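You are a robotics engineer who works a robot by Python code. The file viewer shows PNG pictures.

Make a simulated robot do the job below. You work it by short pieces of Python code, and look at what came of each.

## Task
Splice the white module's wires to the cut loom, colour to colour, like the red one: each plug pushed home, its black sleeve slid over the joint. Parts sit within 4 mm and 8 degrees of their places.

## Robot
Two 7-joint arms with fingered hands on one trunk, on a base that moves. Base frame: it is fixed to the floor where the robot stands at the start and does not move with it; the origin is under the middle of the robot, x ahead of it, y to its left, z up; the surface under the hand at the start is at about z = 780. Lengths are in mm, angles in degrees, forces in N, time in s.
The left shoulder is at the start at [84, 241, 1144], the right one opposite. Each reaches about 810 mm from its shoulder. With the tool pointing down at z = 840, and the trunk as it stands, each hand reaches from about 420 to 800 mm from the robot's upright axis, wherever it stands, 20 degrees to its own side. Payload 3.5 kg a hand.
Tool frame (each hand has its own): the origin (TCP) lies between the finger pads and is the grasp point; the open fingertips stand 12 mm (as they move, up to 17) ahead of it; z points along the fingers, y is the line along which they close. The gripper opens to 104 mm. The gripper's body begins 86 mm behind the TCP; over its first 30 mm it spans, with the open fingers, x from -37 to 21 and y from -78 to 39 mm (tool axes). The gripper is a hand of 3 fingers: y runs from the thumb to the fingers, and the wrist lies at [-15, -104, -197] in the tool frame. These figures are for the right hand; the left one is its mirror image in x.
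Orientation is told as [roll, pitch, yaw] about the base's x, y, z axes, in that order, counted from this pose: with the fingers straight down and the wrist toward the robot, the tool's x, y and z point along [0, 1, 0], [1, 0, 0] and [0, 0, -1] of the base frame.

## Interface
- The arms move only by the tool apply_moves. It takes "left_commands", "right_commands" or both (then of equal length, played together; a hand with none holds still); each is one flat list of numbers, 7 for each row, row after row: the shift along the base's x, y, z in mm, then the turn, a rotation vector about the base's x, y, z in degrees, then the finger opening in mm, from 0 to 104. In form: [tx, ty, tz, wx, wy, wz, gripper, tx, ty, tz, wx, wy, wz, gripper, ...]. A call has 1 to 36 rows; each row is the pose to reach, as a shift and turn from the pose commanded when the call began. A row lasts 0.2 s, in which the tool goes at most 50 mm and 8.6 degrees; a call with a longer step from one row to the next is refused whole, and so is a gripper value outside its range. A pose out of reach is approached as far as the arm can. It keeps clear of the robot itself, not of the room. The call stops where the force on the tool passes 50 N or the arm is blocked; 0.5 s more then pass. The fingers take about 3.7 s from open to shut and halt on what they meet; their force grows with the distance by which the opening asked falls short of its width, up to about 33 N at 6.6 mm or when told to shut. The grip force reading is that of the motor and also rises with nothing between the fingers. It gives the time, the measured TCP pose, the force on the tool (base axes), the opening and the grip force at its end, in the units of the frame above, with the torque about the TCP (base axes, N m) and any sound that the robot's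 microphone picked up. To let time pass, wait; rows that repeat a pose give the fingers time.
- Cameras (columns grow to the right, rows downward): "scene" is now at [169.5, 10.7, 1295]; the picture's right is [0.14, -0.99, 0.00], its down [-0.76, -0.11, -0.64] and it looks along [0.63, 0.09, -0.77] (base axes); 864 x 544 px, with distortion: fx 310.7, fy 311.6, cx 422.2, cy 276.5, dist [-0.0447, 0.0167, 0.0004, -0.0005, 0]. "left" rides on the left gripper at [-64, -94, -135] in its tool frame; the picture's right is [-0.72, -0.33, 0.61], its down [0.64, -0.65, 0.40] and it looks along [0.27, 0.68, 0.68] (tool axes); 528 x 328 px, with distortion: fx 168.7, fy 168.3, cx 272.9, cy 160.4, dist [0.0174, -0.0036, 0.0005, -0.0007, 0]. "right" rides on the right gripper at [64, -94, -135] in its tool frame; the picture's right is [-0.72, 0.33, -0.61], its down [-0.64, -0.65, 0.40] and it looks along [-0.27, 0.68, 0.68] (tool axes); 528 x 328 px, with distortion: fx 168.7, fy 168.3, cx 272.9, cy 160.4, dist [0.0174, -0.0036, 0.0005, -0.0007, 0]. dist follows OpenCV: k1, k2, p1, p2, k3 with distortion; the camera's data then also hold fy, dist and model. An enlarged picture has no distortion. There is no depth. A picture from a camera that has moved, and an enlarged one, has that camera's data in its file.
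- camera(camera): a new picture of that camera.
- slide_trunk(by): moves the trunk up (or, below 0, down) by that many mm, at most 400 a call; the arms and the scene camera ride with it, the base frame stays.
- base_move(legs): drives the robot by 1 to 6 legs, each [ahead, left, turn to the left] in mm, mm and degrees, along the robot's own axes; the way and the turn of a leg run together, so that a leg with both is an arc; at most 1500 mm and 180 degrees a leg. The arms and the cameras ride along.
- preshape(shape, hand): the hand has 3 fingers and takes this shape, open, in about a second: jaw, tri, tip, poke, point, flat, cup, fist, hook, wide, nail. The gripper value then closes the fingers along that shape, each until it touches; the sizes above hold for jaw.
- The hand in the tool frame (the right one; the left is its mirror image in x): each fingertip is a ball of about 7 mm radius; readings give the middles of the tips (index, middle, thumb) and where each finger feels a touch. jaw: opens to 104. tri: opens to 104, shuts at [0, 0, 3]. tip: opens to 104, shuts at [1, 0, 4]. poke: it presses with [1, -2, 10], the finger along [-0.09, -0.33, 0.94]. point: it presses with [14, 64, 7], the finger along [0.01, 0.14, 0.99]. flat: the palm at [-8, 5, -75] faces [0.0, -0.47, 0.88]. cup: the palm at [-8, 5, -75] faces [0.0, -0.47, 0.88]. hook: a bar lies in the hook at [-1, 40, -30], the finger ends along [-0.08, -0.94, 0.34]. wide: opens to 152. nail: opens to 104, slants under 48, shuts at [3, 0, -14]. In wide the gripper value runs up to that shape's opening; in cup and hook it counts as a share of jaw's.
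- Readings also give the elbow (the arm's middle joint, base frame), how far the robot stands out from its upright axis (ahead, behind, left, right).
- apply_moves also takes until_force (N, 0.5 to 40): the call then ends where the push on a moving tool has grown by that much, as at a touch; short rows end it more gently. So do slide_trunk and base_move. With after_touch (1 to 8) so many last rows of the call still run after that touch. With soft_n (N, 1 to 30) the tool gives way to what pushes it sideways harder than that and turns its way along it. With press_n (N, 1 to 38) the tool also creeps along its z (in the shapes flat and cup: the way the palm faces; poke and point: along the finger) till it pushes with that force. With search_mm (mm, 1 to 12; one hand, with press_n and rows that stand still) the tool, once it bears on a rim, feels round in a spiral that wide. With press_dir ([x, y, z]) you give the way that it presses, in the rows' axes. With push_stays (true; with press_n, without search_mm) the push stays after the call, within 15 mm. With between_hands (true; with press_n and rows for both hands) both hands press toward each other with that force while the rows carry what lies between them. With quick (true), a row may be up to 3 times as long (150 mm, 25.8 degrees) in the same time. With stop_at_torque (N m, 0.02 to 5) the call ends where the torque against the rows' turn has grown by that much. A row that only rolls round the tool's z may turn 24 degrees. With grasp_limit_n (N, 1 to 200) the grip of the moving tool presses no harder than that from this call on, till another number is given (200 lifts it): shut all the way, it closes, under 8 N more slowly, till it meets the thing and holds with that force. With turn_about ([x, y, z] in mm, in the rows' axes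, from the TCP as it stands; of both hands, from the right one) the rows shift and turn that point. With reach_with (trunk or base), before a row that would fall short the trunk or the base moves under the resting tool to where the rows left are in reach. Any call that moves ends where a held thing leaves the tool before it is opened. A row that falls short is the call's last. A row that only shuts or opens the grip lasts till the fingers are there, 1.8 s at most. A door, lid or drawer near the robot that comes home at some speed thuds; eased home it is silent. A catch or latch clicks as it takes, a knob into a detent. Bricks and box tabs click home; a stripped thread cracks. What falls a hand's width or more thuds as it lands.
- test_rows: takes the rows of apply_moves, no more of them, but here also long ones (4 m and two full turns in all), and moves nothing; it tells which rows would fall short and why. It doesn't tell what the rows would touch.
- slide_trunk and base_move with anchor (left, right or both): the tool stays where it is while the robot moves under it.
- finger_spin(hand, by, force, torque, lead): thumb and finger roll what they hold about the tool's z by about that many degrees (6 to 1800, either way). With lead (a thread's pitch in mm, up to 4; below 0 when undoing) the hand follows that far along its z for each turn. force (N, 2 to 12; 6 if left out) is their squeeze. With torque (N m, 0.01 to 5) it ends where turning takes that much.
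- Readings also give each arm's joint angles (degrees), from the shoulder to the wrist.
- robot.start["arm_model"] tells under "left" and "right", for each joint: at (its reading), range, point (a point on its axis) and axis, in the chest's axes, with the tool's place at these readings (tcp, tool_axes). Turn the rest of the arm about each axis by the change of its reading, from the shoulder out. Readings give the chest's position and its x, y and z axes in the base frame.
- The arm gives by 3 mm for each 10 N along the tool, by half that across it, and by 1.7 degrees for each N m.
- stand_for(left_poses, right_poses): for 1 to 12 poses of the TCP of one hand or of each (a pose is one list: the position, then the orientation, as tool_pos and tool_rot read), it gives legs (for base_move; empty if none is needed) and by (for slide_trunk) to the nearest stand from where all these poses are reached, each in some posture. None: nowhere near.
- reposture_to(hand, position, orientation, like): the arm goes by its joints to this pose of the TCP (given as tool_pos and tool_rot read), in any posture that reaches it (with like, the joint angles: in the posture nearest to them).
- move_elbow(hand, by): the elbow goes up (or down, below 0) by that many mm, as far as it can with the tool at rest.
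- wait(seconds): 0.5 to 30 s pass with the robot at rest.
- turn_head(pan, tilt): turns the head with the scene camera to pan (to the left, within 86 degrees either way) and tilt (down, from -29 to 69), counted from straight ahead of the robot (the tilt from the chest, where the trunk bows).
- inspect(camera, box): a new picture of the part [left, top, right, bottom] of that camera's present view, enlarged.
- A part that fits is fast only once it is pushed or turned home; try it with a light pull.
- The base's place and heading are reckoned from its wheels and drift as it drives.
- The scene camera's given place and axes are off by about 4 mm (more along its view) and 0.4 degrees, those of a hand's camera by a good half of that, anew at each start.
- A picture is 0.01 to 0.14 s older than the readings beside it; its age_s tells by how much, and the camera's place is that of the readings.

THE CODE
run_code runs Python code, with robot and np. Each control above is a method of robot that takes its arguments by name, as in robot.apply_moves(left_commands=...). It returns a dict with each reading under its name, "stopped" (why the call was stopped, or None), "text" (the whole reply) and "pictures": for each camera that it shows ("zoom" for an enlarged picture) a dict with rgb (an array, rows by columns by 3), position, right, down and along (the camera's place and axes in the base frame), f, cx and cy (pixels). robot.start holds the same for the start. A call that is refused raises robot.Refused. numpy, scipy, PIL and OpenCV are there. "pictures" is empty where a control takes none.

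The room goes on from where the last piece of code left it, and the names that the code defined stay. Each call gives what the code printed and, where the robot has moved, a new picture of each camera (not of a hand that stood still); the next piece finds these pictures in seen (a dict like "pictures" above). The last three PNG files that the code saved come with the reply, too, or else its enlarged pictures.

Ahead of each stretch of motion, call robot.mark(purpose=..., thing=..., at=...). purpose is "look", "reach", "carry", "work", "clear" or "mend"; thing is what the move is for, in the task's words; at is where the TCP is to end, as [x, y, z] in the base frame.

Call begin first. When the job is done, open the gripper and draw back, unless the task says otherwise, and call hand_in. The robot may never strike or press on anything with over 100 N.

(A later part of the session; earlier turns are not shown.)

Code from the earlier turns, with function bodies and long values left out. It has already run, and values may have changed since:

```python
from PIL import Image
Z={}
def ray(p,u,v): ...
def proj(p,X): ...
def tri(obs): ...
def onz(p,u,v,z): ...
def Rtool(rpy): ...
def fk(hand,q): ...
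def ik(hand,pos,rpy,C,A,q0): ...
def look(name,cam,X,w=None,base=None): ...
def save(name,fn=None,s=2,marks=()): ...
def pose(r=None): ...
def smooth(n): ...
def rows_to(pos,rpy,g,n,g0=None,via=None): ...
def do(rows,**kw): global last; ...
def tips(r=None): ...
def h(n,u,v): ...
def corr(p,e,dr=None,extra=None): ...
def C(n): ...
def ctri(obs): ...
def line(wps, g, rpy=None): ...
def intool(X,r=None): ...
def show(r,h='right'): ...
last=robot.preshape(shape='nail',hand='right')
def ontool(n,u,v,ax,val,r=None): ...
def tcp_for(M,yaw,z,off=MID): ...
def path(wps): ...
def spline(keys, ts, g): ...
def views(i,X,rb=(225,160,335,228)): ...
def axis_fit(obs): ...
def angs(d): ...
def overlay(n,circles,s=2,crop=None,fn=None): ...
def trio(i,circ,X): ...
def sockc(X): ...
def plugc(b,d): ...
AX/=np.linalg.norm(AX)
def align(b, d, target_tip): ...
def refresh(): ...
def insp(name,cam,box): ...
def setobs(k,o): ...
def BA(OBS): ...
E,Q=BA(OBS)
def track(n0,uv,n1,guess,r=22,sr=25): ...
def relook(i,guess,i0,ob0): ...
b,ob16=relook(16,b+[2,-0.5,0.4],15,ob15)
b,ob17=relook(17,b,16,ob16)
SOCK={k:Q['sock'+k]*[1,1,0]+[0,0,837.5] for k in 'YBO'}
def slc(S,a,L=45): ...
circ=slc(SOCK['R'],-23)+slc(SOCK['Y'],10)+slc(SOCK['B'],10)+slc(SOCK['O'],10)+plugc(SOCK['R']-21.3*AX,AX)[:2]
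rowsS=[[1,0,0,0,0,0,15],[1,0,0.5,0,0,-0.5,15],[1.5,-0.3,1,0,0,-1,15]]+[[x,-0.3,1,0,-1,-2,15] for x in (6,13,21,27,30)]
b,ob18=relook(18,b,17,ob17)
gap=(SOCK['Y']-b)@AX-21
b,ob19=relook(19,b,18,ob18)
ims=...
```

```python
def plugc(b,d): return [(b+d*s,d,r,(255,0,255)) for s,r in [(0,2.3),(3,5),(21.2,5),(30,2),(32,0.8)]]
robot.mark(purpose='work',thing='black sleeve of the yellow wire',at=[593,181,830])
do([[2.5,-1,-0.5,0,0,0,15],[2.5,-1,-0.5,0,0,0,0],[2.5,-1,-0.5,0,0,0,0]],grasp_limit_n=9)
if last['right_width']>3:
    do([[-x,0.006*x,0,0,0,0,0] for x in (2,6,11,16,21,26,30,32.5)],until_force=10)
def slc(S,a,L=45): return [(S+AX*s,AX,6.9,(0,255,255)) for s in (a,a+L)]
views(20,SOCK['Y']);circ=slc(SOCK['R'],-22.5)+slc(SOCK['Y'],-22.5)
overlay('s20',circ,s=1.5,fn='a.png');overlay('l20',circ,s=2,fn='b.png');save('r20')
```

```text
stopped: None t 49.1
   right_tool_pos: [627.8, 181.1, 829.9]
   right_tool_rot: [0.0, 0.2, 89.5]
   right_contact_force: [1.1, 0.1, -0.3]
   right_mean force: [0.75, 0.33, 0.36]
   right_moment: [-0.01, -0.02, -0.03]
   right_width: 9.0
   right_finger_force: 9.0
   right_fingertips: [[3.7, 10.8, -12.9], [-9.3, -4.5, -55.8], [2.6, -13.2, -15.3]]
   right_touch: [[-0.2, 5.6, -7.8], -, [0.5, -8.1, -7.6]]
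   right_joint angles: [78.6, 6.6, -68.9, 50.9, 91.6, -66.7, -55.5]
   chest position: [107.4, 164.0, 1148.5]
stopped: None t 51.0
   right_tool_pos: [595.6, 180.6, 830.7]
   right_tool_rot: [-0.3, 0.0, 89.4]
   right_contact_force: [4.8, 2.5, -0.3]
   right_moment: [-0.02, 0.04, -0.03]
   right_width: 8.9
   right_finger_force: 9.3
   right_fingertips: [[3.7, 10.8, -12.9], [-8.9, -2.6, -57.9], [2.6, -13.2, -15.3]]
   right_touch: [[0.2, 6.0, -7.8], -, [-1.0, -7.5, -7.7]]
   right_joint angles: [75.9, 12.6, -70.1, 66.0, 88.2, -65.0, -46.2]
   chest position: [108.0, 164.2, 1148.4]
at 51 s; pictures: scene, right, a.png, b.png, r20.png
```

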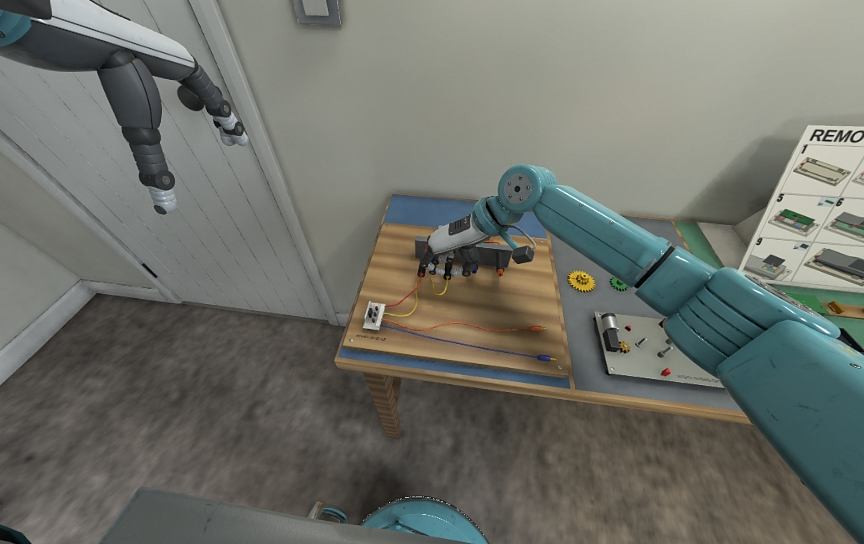

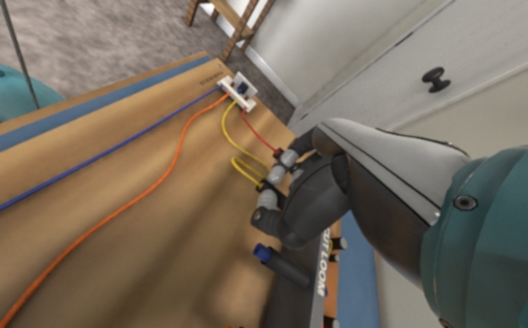

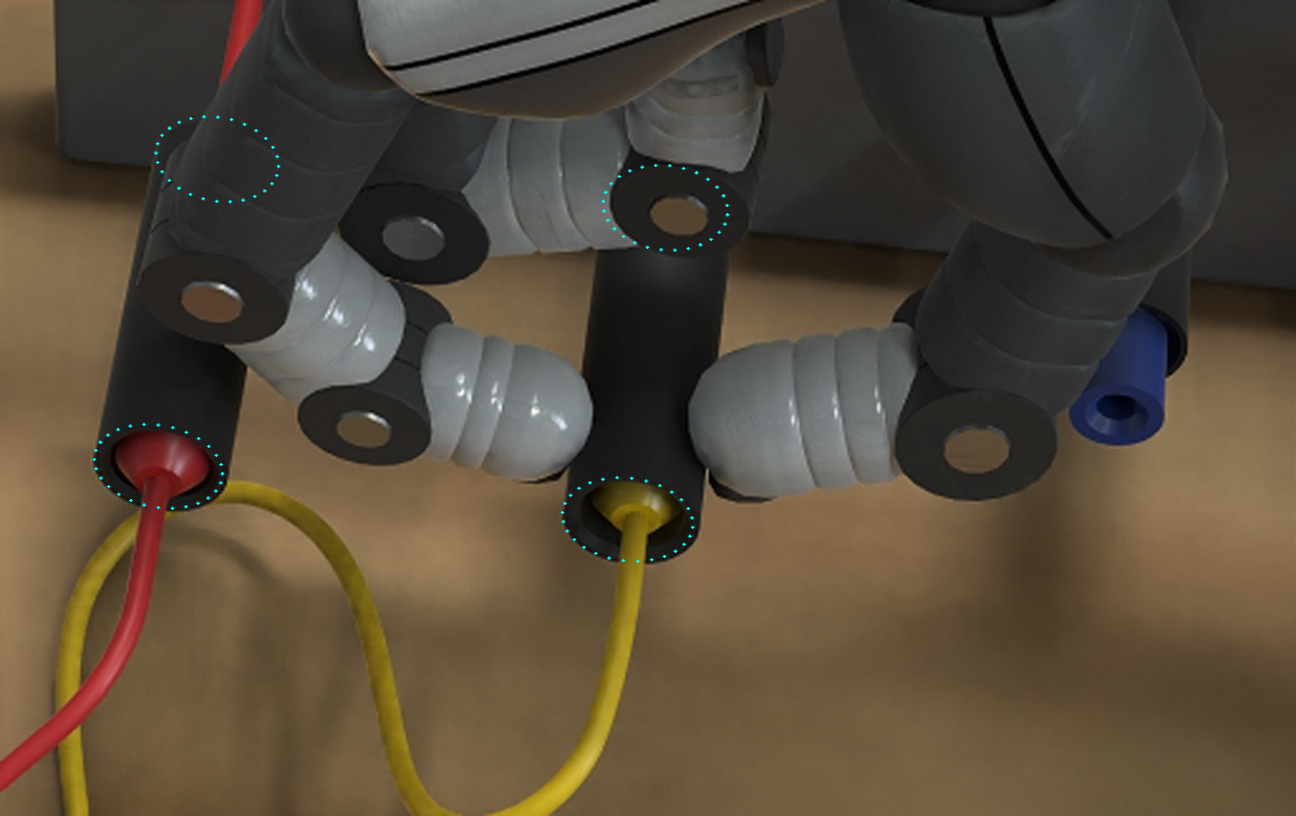

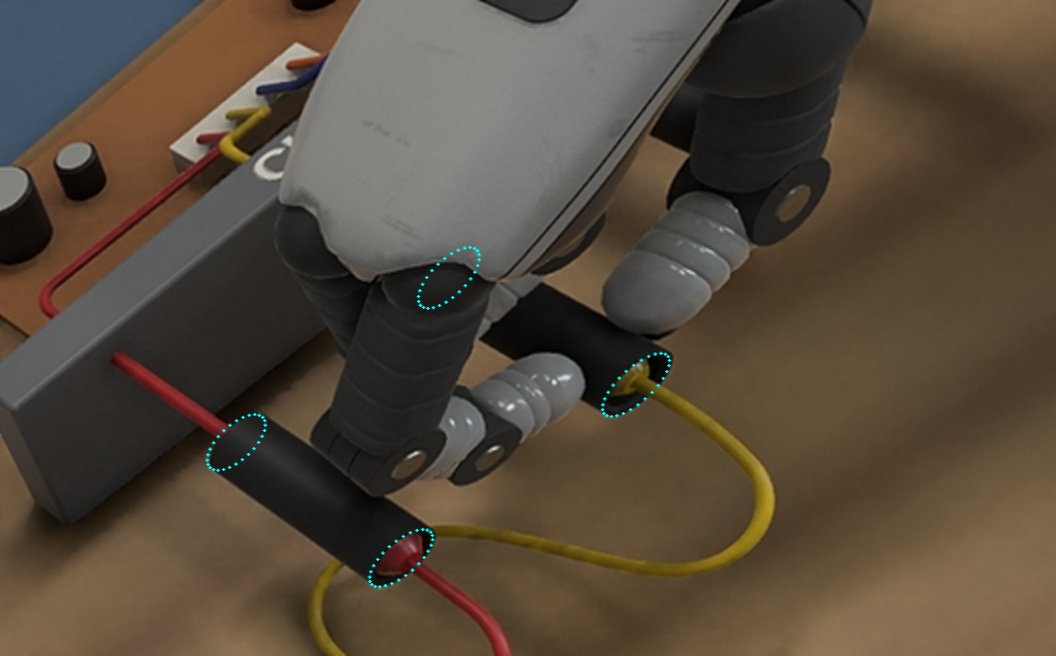

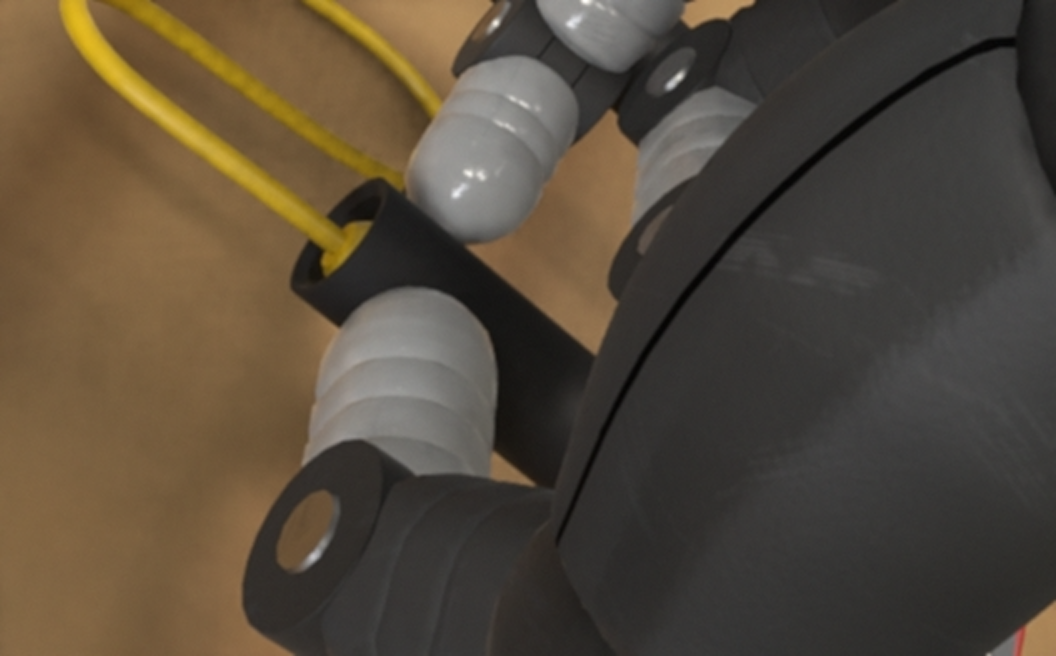

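```python
look('s21','scene',[495,10,799],w=100);save('s21',s=2)
look('l21','left',[523,20,799],w=88);save('l21')
```

```text
at 51 s; pictures: s21.png, l21.png
```

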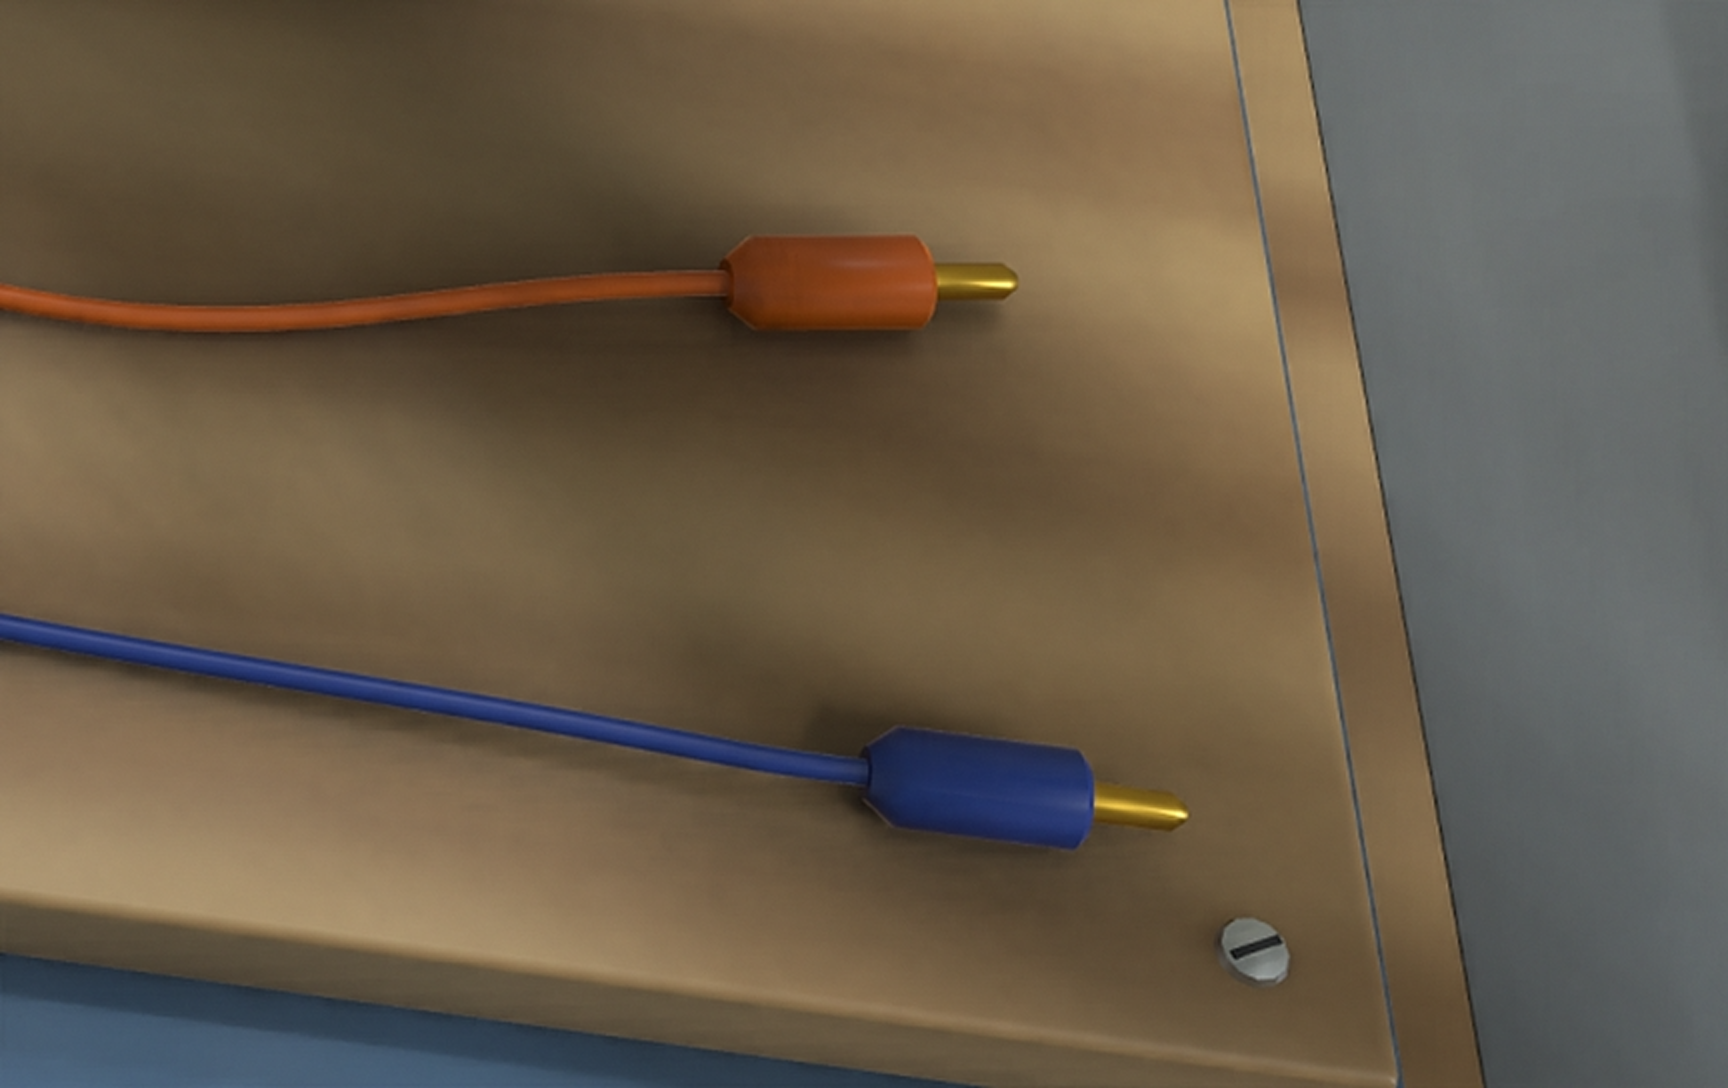

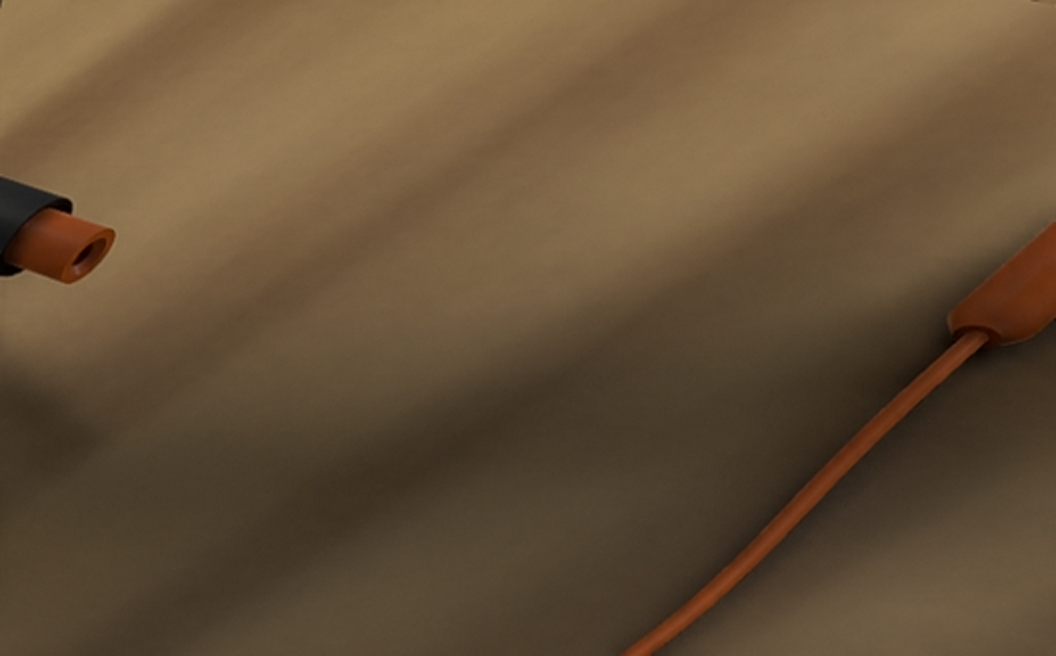

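```python
def lying(n,bk,tp):
    b=onz(C(n),*bk,798.9);t=onz(C(n),*tp,798.9);d=(t-b)/np.linalg.norm(t-b);yaw=np.degrees(np.arctan2(d[0],-d[1]));print(b,t,np.linalg.norm(t-b),yaw);return b,d,yaw
bO,dO,yO=lying('s21',h('s21',727,283)[1:],h('s21',1018,282)[1:]);bB,dB,yB=lying('s21',h('s21',867,773)[1:],h('s21',1189,814)[1:])
G=tcp_for(bO+10.5*dO,yO,791.5,off=np.array([2.5,-1.5,0]));print(G)
robot.mark(purpose='clear',thing='black sleeve of the yellow wire',at=[590,180,850])
do([[0.5,0.7,0,0,0,0,16]]*2+[[0.3,0.7,4,0,0,0,16],[-1,0.5,12,0,0,0,16],[-4,0,20,0,0,0,16]])
rows=spline([[565,140,858,0,0,74],[535,60,840,0,0,32],[G[0]+0.5,G[1]+3,810,0,0,yO+1],[G[0],G[1],792,0,0,yO]],[4,10,15,19],21)
print(robot.test_rows(right_commands=[float(x) for x in np.ravel(rows)])['text'])
robot.mark(purpose='reach',thing='orange plug',at=[float(G[0]),float(G[1]),788])
do(rows)
insp('r22','right',[210,150,350,237]);save('r22')
look('s22','scene',[610,180,835],w=100);save('s22',s=1)
```

```text
[518.06  18.69 798.9 ] [522.55 -12.41 798.9 ] 31.424229111836887 8.210564931406232
[462.61   9.26 798.9 ] [462.61 -22.38 798.9 ] 31.631926416088543 -0.001357060566236353
[521.4    6.04 791.5 ]
stopped: None t 53.4
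   right_tool_pos: [590.2, 180.6, 850.7]
   right_tool_rot: [-0.4, 0.0, 89.4]
   right_contact_force: [-0.1, 0.5, -0.7]
   right_moment: [-0.03, -0.01, 0.04]
   right_width: 16.5
   right_finger_force: 0.0
   right_fingertips: [[3.6, 15.9, -12.9], [-8.4, -3.8, -47.0], [3.0, -15.9, -15.3]]
   right_joint angles: [77.2, 13.8, -69.5, 69.5, 88.0, -66.5, -43.1]
   chest position: [107.2, 163.9, 1148.5]
every row is in reach
right fingertips at the last pose, as now bent (base frame): [[537.0, 12.0, 804.0], [519.0, -3.0, 838.0], [506.0, 7.0, 806.0]]
stopped: None t 57.5
   right_tool_pos: [521.7, 6.7, 791.6]
   right_tool_rot: [0.4, -0.2, 8.4]
   right_contact_force: [0.4, -0.5, 0.4]
   right_moment: [0.0, -0.02, 0.02]
   right_width: 21.5
   right_finger_force: 0.0
   right_fingertips: [[1.9, 17.9, -13.6], [-8.4, -3.8, -47.0], [1.9, -19.6, -15.4]]
   right_joint angles: [54.2, 46.0, -68.6, 121.1, 24.2, -75.0, 63.3]
   chest position: [107.4, 164.0, 1148.5]
at 58 s; pictures: scene, right, r22.png, s22.png
```

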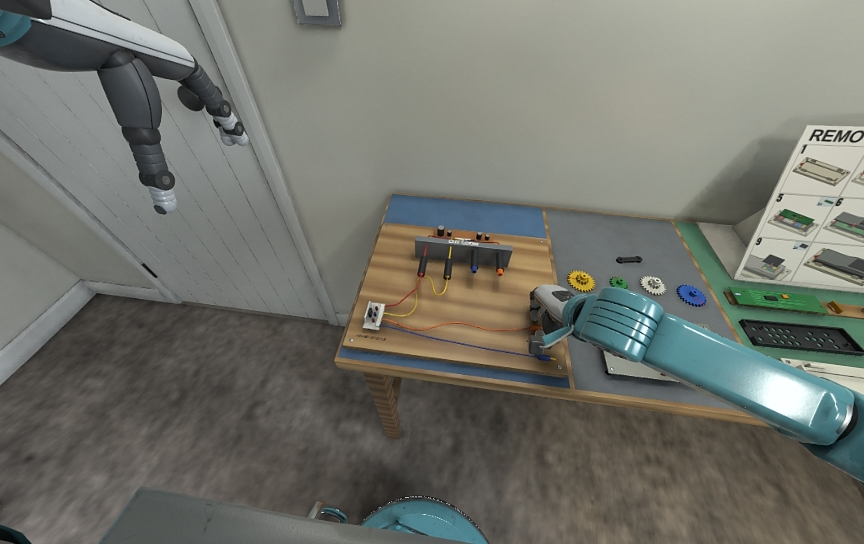

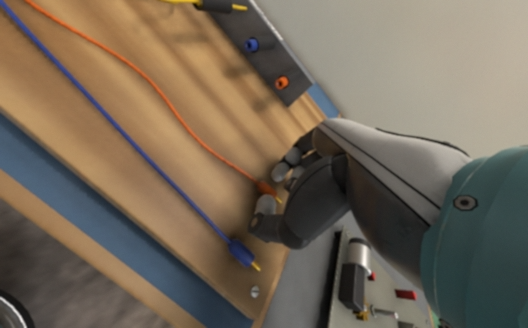

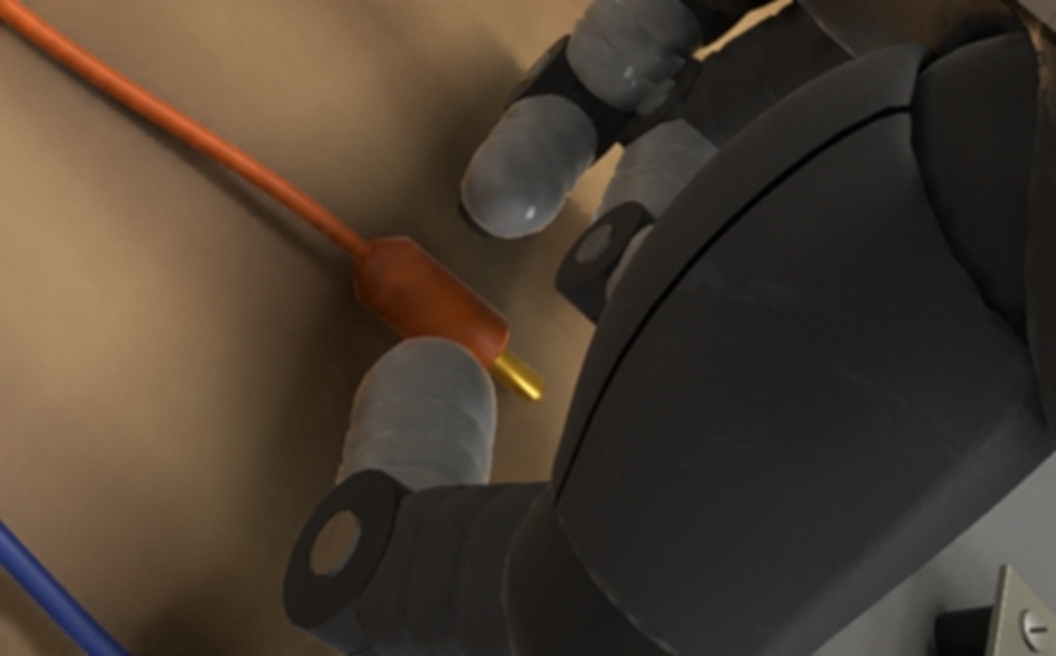

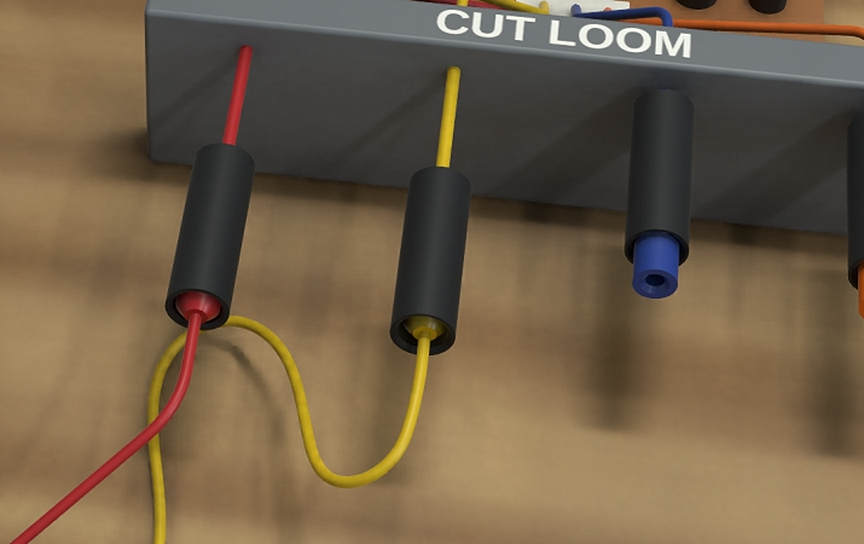

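```python
bb=ontool(*h('r22',364,252),2,-7.3);tt=ontool(*h('r22',539,396),2,-7.3);print(bb,tt)
robot.mark(purpose='reach',thing='orange plug',at=[521,7,787.5])
do([[0,0.7,-2.3,0,0,0,21],[0,1,-4,0,0,0,21],[0,1,-4.3,0,0,0,21]]+[[0,1,-4.3,0,0,0,0]]*2,press_n=3,grasp_limit_n=5)
if last['right_width']>2:
    robot.mark(purpose='carry',thing='orange plug',at=[577,81,829])
    do([[0,0.5,5,0,0,0,0],[0,2,13,0,0,0,0],[0,5,21,0,0,0,0]])
insp('r23','right',[225,160,335,228]);save('r23')
```

```text
[12.63  0.45 -7.3 ] [-18.92   0.25  -7.3 ]
stopped: None t 60.0
   right_tool_pos: [522.7, 6.8, 786.8]
   right_tool_rot: [0.4, -0.3, 8.4]
   right_contact_force: [0.4, -0.5, 2.3]
   right_mean force: [0.53, -0.44, 2.67]
   right_moment: [0.03, -0.02, 0.02]
   right_width: 6.1
   right_finger_force: 4.9
   right_fingertips: [[3.7, 7.7, -14.4], [-7.8, -3.0, -52.6], [2.7, -11.7, -16.5]]
   right_touch: [[5.5, 6.9, -10.5], -, [2.9, -6.6, -14.8]]
   right_joint angles: [53.6, 45.7, -68.8, 120.5, 23.4, -74.4, 63.4]
   chest position: [107.2, 163.9, 1148.5]
stopped: None t 61.0
   right_tool_pos: [520.9, 12.5, 806.5]
   right_tool_rot: [0.4, -0.2, 8.4]
   right_contact_force: [0.0, -0.2, -0.8]
   right_moment: [-0.02, -0.03, -0.01]
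   right_width: 5.7
   right_finger_force: 4.8
   right_fingertips: [[3.7, 7.7, -14.4], [-8.6, -2.9, -56.9], [1.9, -12.4, -14.9]]
   right_touch: [[2.7, 3.5, -13.0], -, [2.3, -5.9, -14.4]]
   right_joint angles: [55.4, 45.2, -67.5, 122.7, 25.7, -78.0, 63.1]
   chest position: [107.4, 164.1, 1148.5]
at 61 s; pictures: scene, right, r23.png
```

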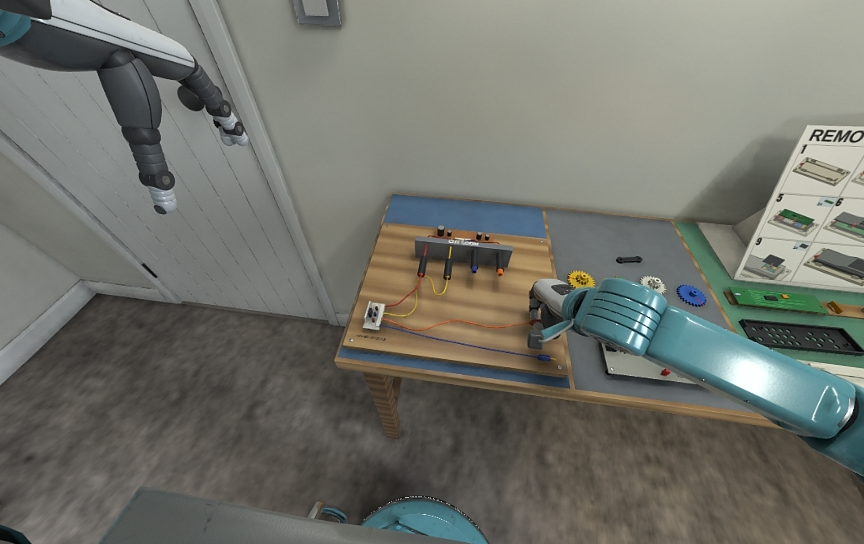

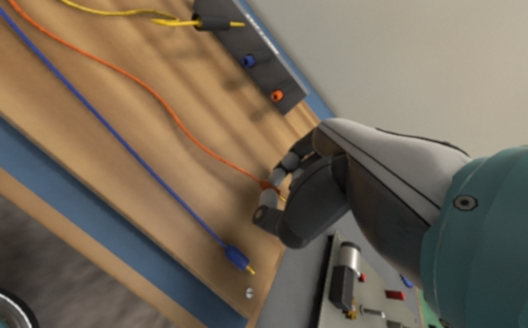

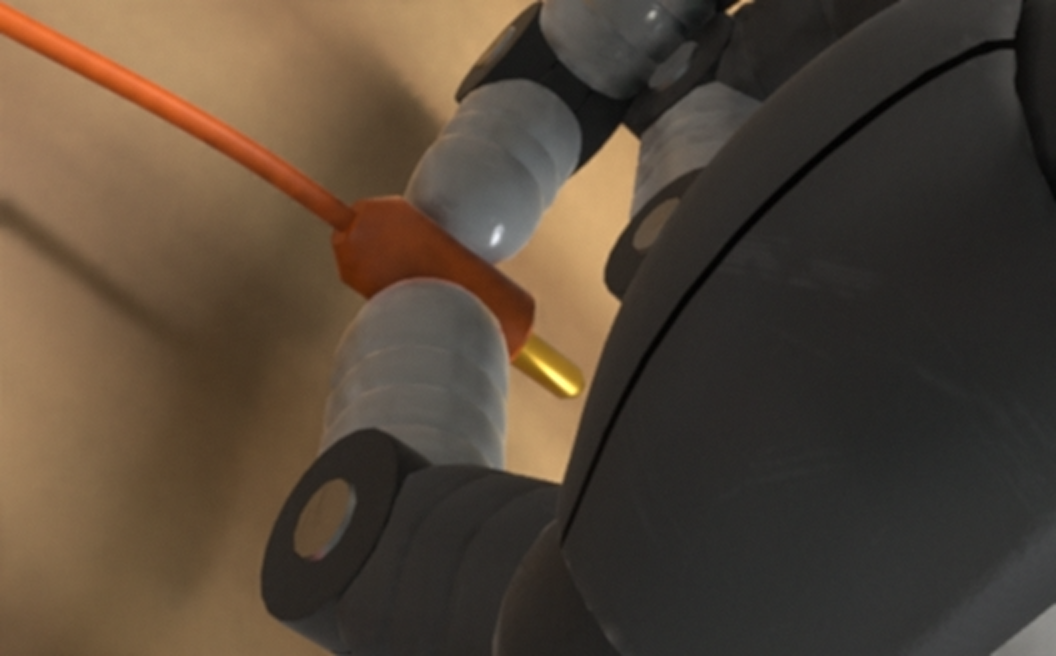

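```python
rows=spline([[526,38,818,0,0,38],[545,70,824,0,0,76],[579,81,824.5,0,0,88]],[5,11,17],0)
print(robot.test_rows(right_commands=[float(x) for x in np.ravel(rows)])['text'])
robot.mark(purpose='carry',thing='orange plug',at=[579,81,824.5])
do(rows,grasp_limit_n=7)
views(24,SOCK['O']-[18,0,0])
```

```text
every row is in reach
right fingertips at the last pose, as now bent (base frame): [[576.0, 89.0, 839.0], [588.0, 78.0, 882.0], [578.0, 69.0, 840.0]]
stopped: None t 64.7
   right_tool_pos: [580.6, 80.6, 824.9]
   right_tool_rot: [0.0, 0.1, 88.0]
   right_contact_force: [-0.6, -0.3, 0.2]
   right_moment: [-0.02, 0.02, -0.01]
   right_width: 4.3
   right_finger_force: 6.8
   right_fingertips: [[3.7, 7.7, -14.4], [-7.6, -3.0, -58.2], [3.2, -11.4, -14.9]]
   right_touch: [[3.2, 3.4, -13.3], -, [2.7, -6.4, -14.2]]
   right_joint angles: [74.2, 30.2, -71.6, 79.6, 94.2, -63.8, -48.6]
   chest position: [107.2, 164.0, 1148.9]
at 65 s; pictures: scene, right, r24.png, l24.png, s24.png
```

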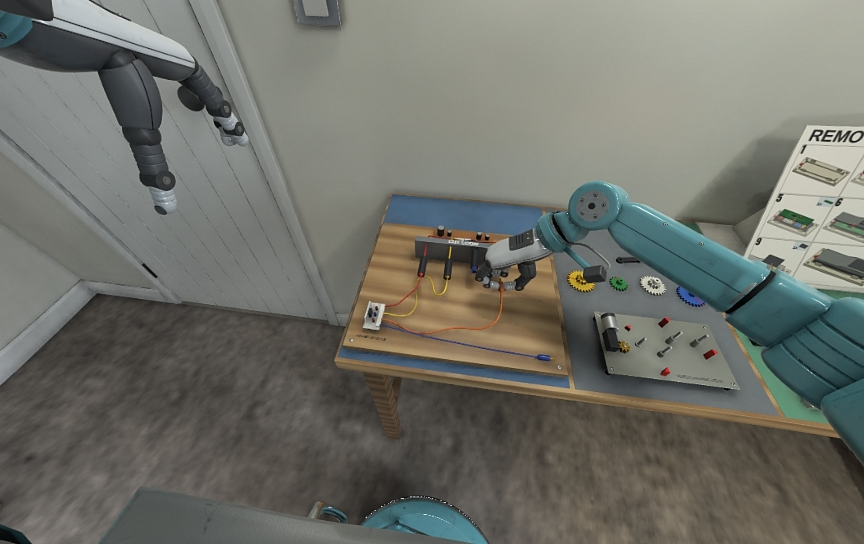

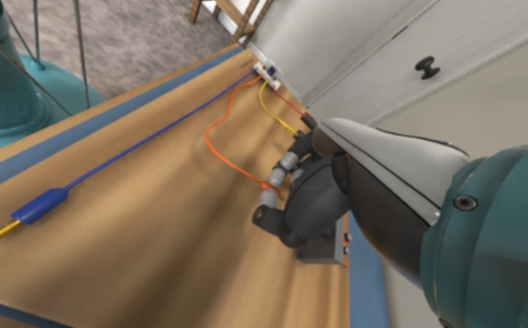

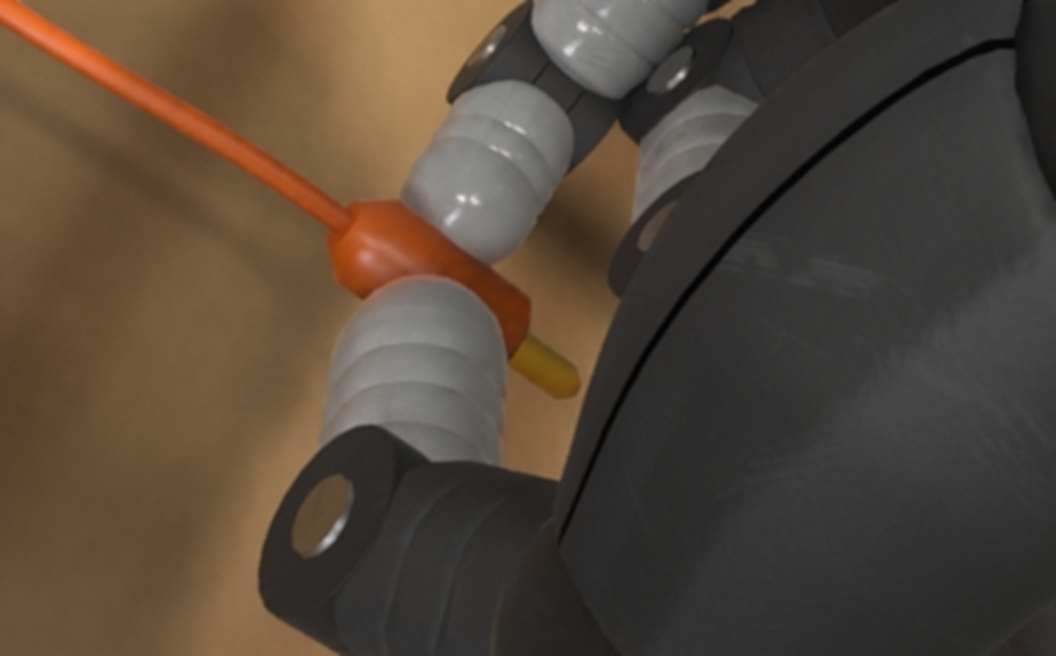

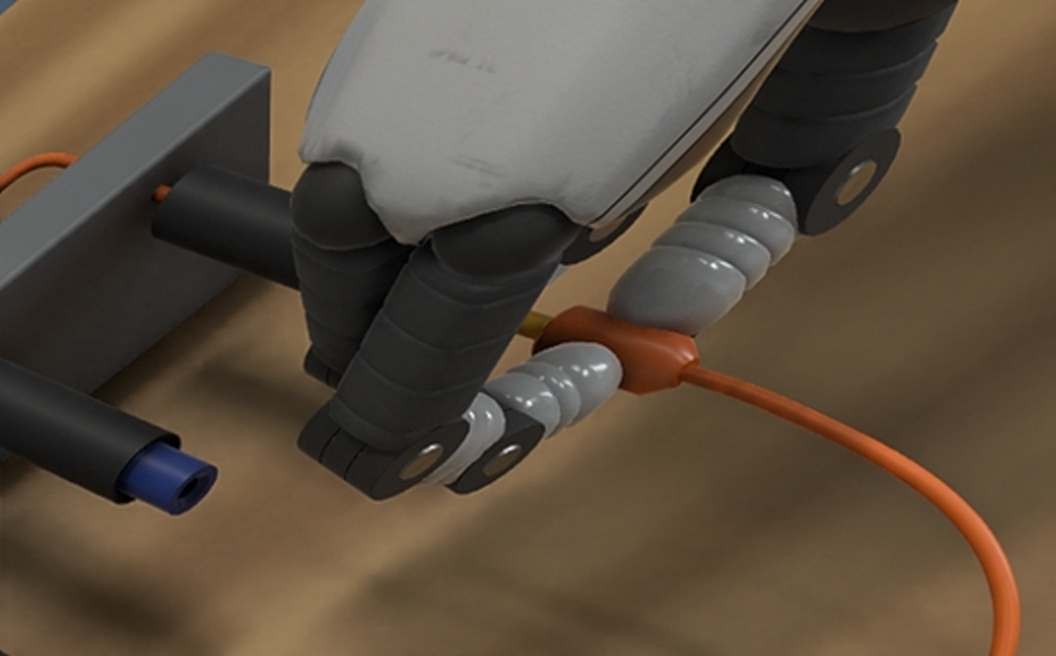

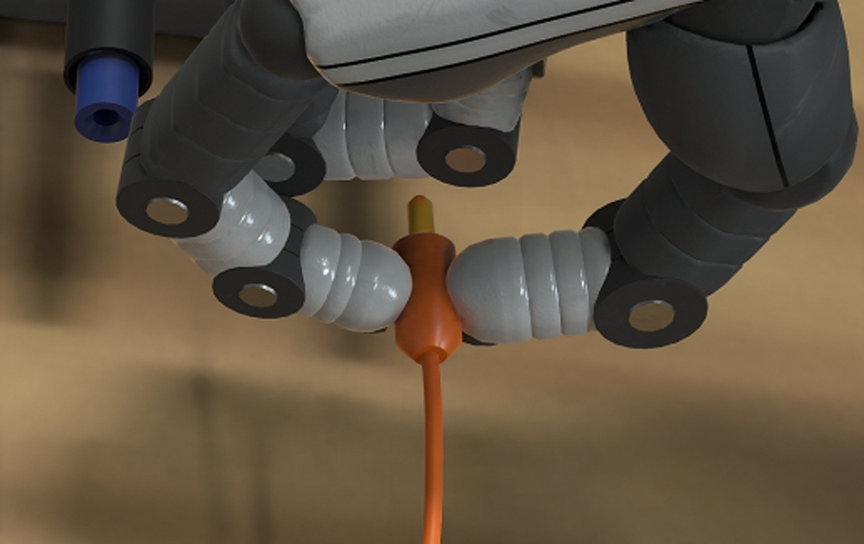

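```python
def fixR(n,X,uv):
    # shift the noisy hand-camera position so that X falls on uv
    o,d=ray(C(n),*uv);Z[n]['position']=Z[n]['position']+((X-o)-d*((X-o)@d))
ob24=[('s24',430.5,355),h('l24',687,372),h('r24',343,221)]
b,e=ctri(ob24[:2]);print(b,e,intool(b),ctri(ob24))
d,e=axis_fit([(ob24[0],('s24',419.5,198)),(ob24[1],h('l24',526,323)),(ob24[2],h('r24',575,390))]);print(d,e,angs(d),'tip err',b+32*d-SOCK['O'])
fixR('r24',b,ob24[2][1:])
t,e=ctri([('s24',419.5,198),h('r24',575,390)]);print(t,e,np.linalg.norm(t-b),angs((t-b)/np.linalg.norm(t-b)))
print('blue socket now',ctri([('s24',104.5,123),h('l24',195,490)]),SOCK['B'])
trio(24,plugc(b,d)+sockc(SOCK['O']),b+d*20)
Image.fromarray(np.hstack([overlay(n,sockc(SOCK[k]),s=s,crop=SOCK[k]) for n,s,k in (('s24',4,'B'),('l24',6,'B'),('s2_loom',6,'O'),('l2_loom',6,'O'))])).save('socks.png')
```

```text
[566.61  76.96 836.3 ] [0.08, 0.08] [ 13.86  -4.14 -11.4 ] (array([566.51,  77.53, 837.54]), [0.83, 0.39, 1.17])
[ 1.    0.03 -0.01] [ 0.17 -0.13 -0.06] yaw 2.0 up -0.3 tip err [-7.4  -0.35 -1.38]
[598.04  78.02 836.22] [0.01, 0.01] 31.4498816241306 yaw 1.9 up -0.2
blue socket now (array([605.82, 128.62, 837.55]), [0.14, 0.14]) [606.33 128.52 837.5 ]
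at 65 s; pictures: trio.png, socks.png
```

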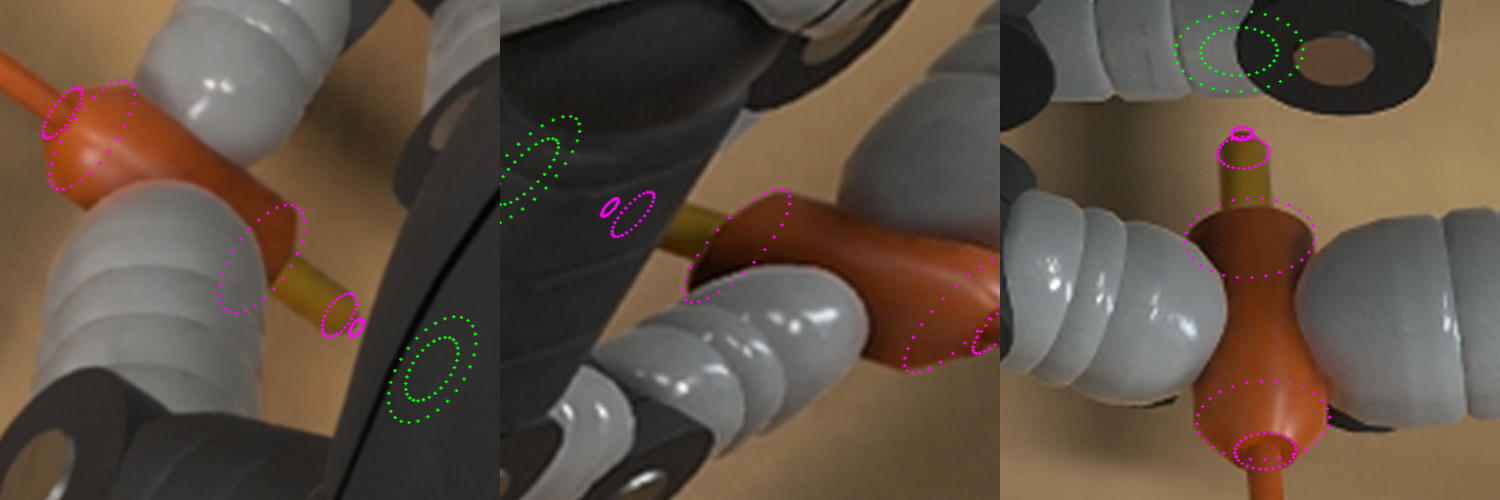

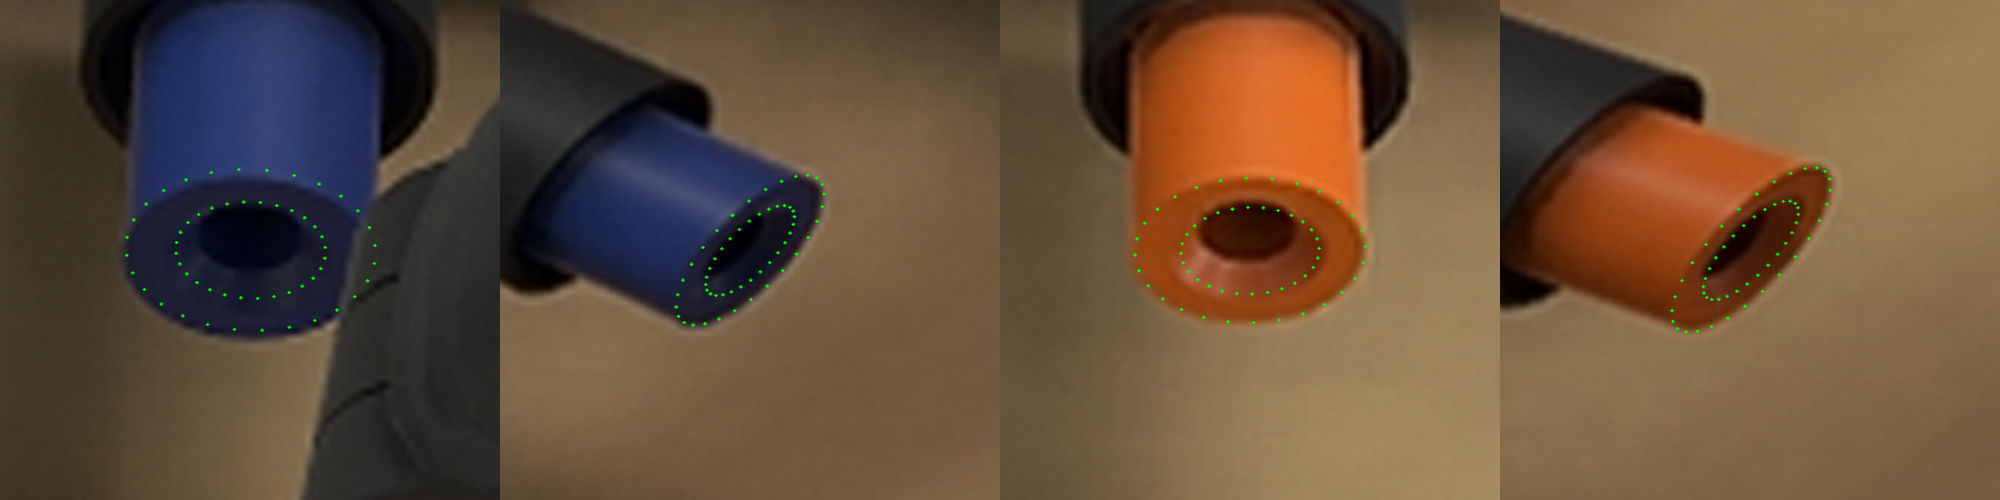

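```python
robot.mark(purpose='work',thing='orange plug',at=[597,81,826])
do([[2,0.4,0.8,0,0,-0.6,0]]+[[x,0.66,1.2,0,0,-1,0] for x in (4.5,6.5,8.3,10,11.5,13,14)],until_force=4.5)
b,ob25=relook(25,b+[12,1,1.2],24,ob24);print('front face - socket',b+22*AX-SOCK['O'])
trio(25,plugc(b,AX)+sockc(SOCK['O']),b+AX*20);save('r25')
```

```text
stopped: None t 66.6
   right_tool_pos: [591.9, 82.1, 826.7]
   right_tool_rot: [0.1, -0.1, 87.3]
   right_contact_force: [-3.9, 0.0, 1.0]
   right_moment: [0.03, -0.06, -0.01]
   right_width: 4.3
   right_finger_force: 7.6
   right_fingertips: [[4.1, 7.0, -14.9], [-7.6, -3.0, -58.2], [3.2, -11.4, -14.9]]
   right_touch: [[3.7, 3.0, -12.9], -, [2.9, -6.6, -14.2]]
   right_joint angles: [74.8, 28.5, -71.1, 75.8, 94.5, -64.3, -49.9]
   chest position: [108.5, 164.0, 1148.9]
back [577.86  77.74 836.72] [0.03, 0.03]
front face - socket [-6.13 -0.81 -0.78]
at 67 s; pictures: scene, right, s25.png, trio.png, r25.png
```

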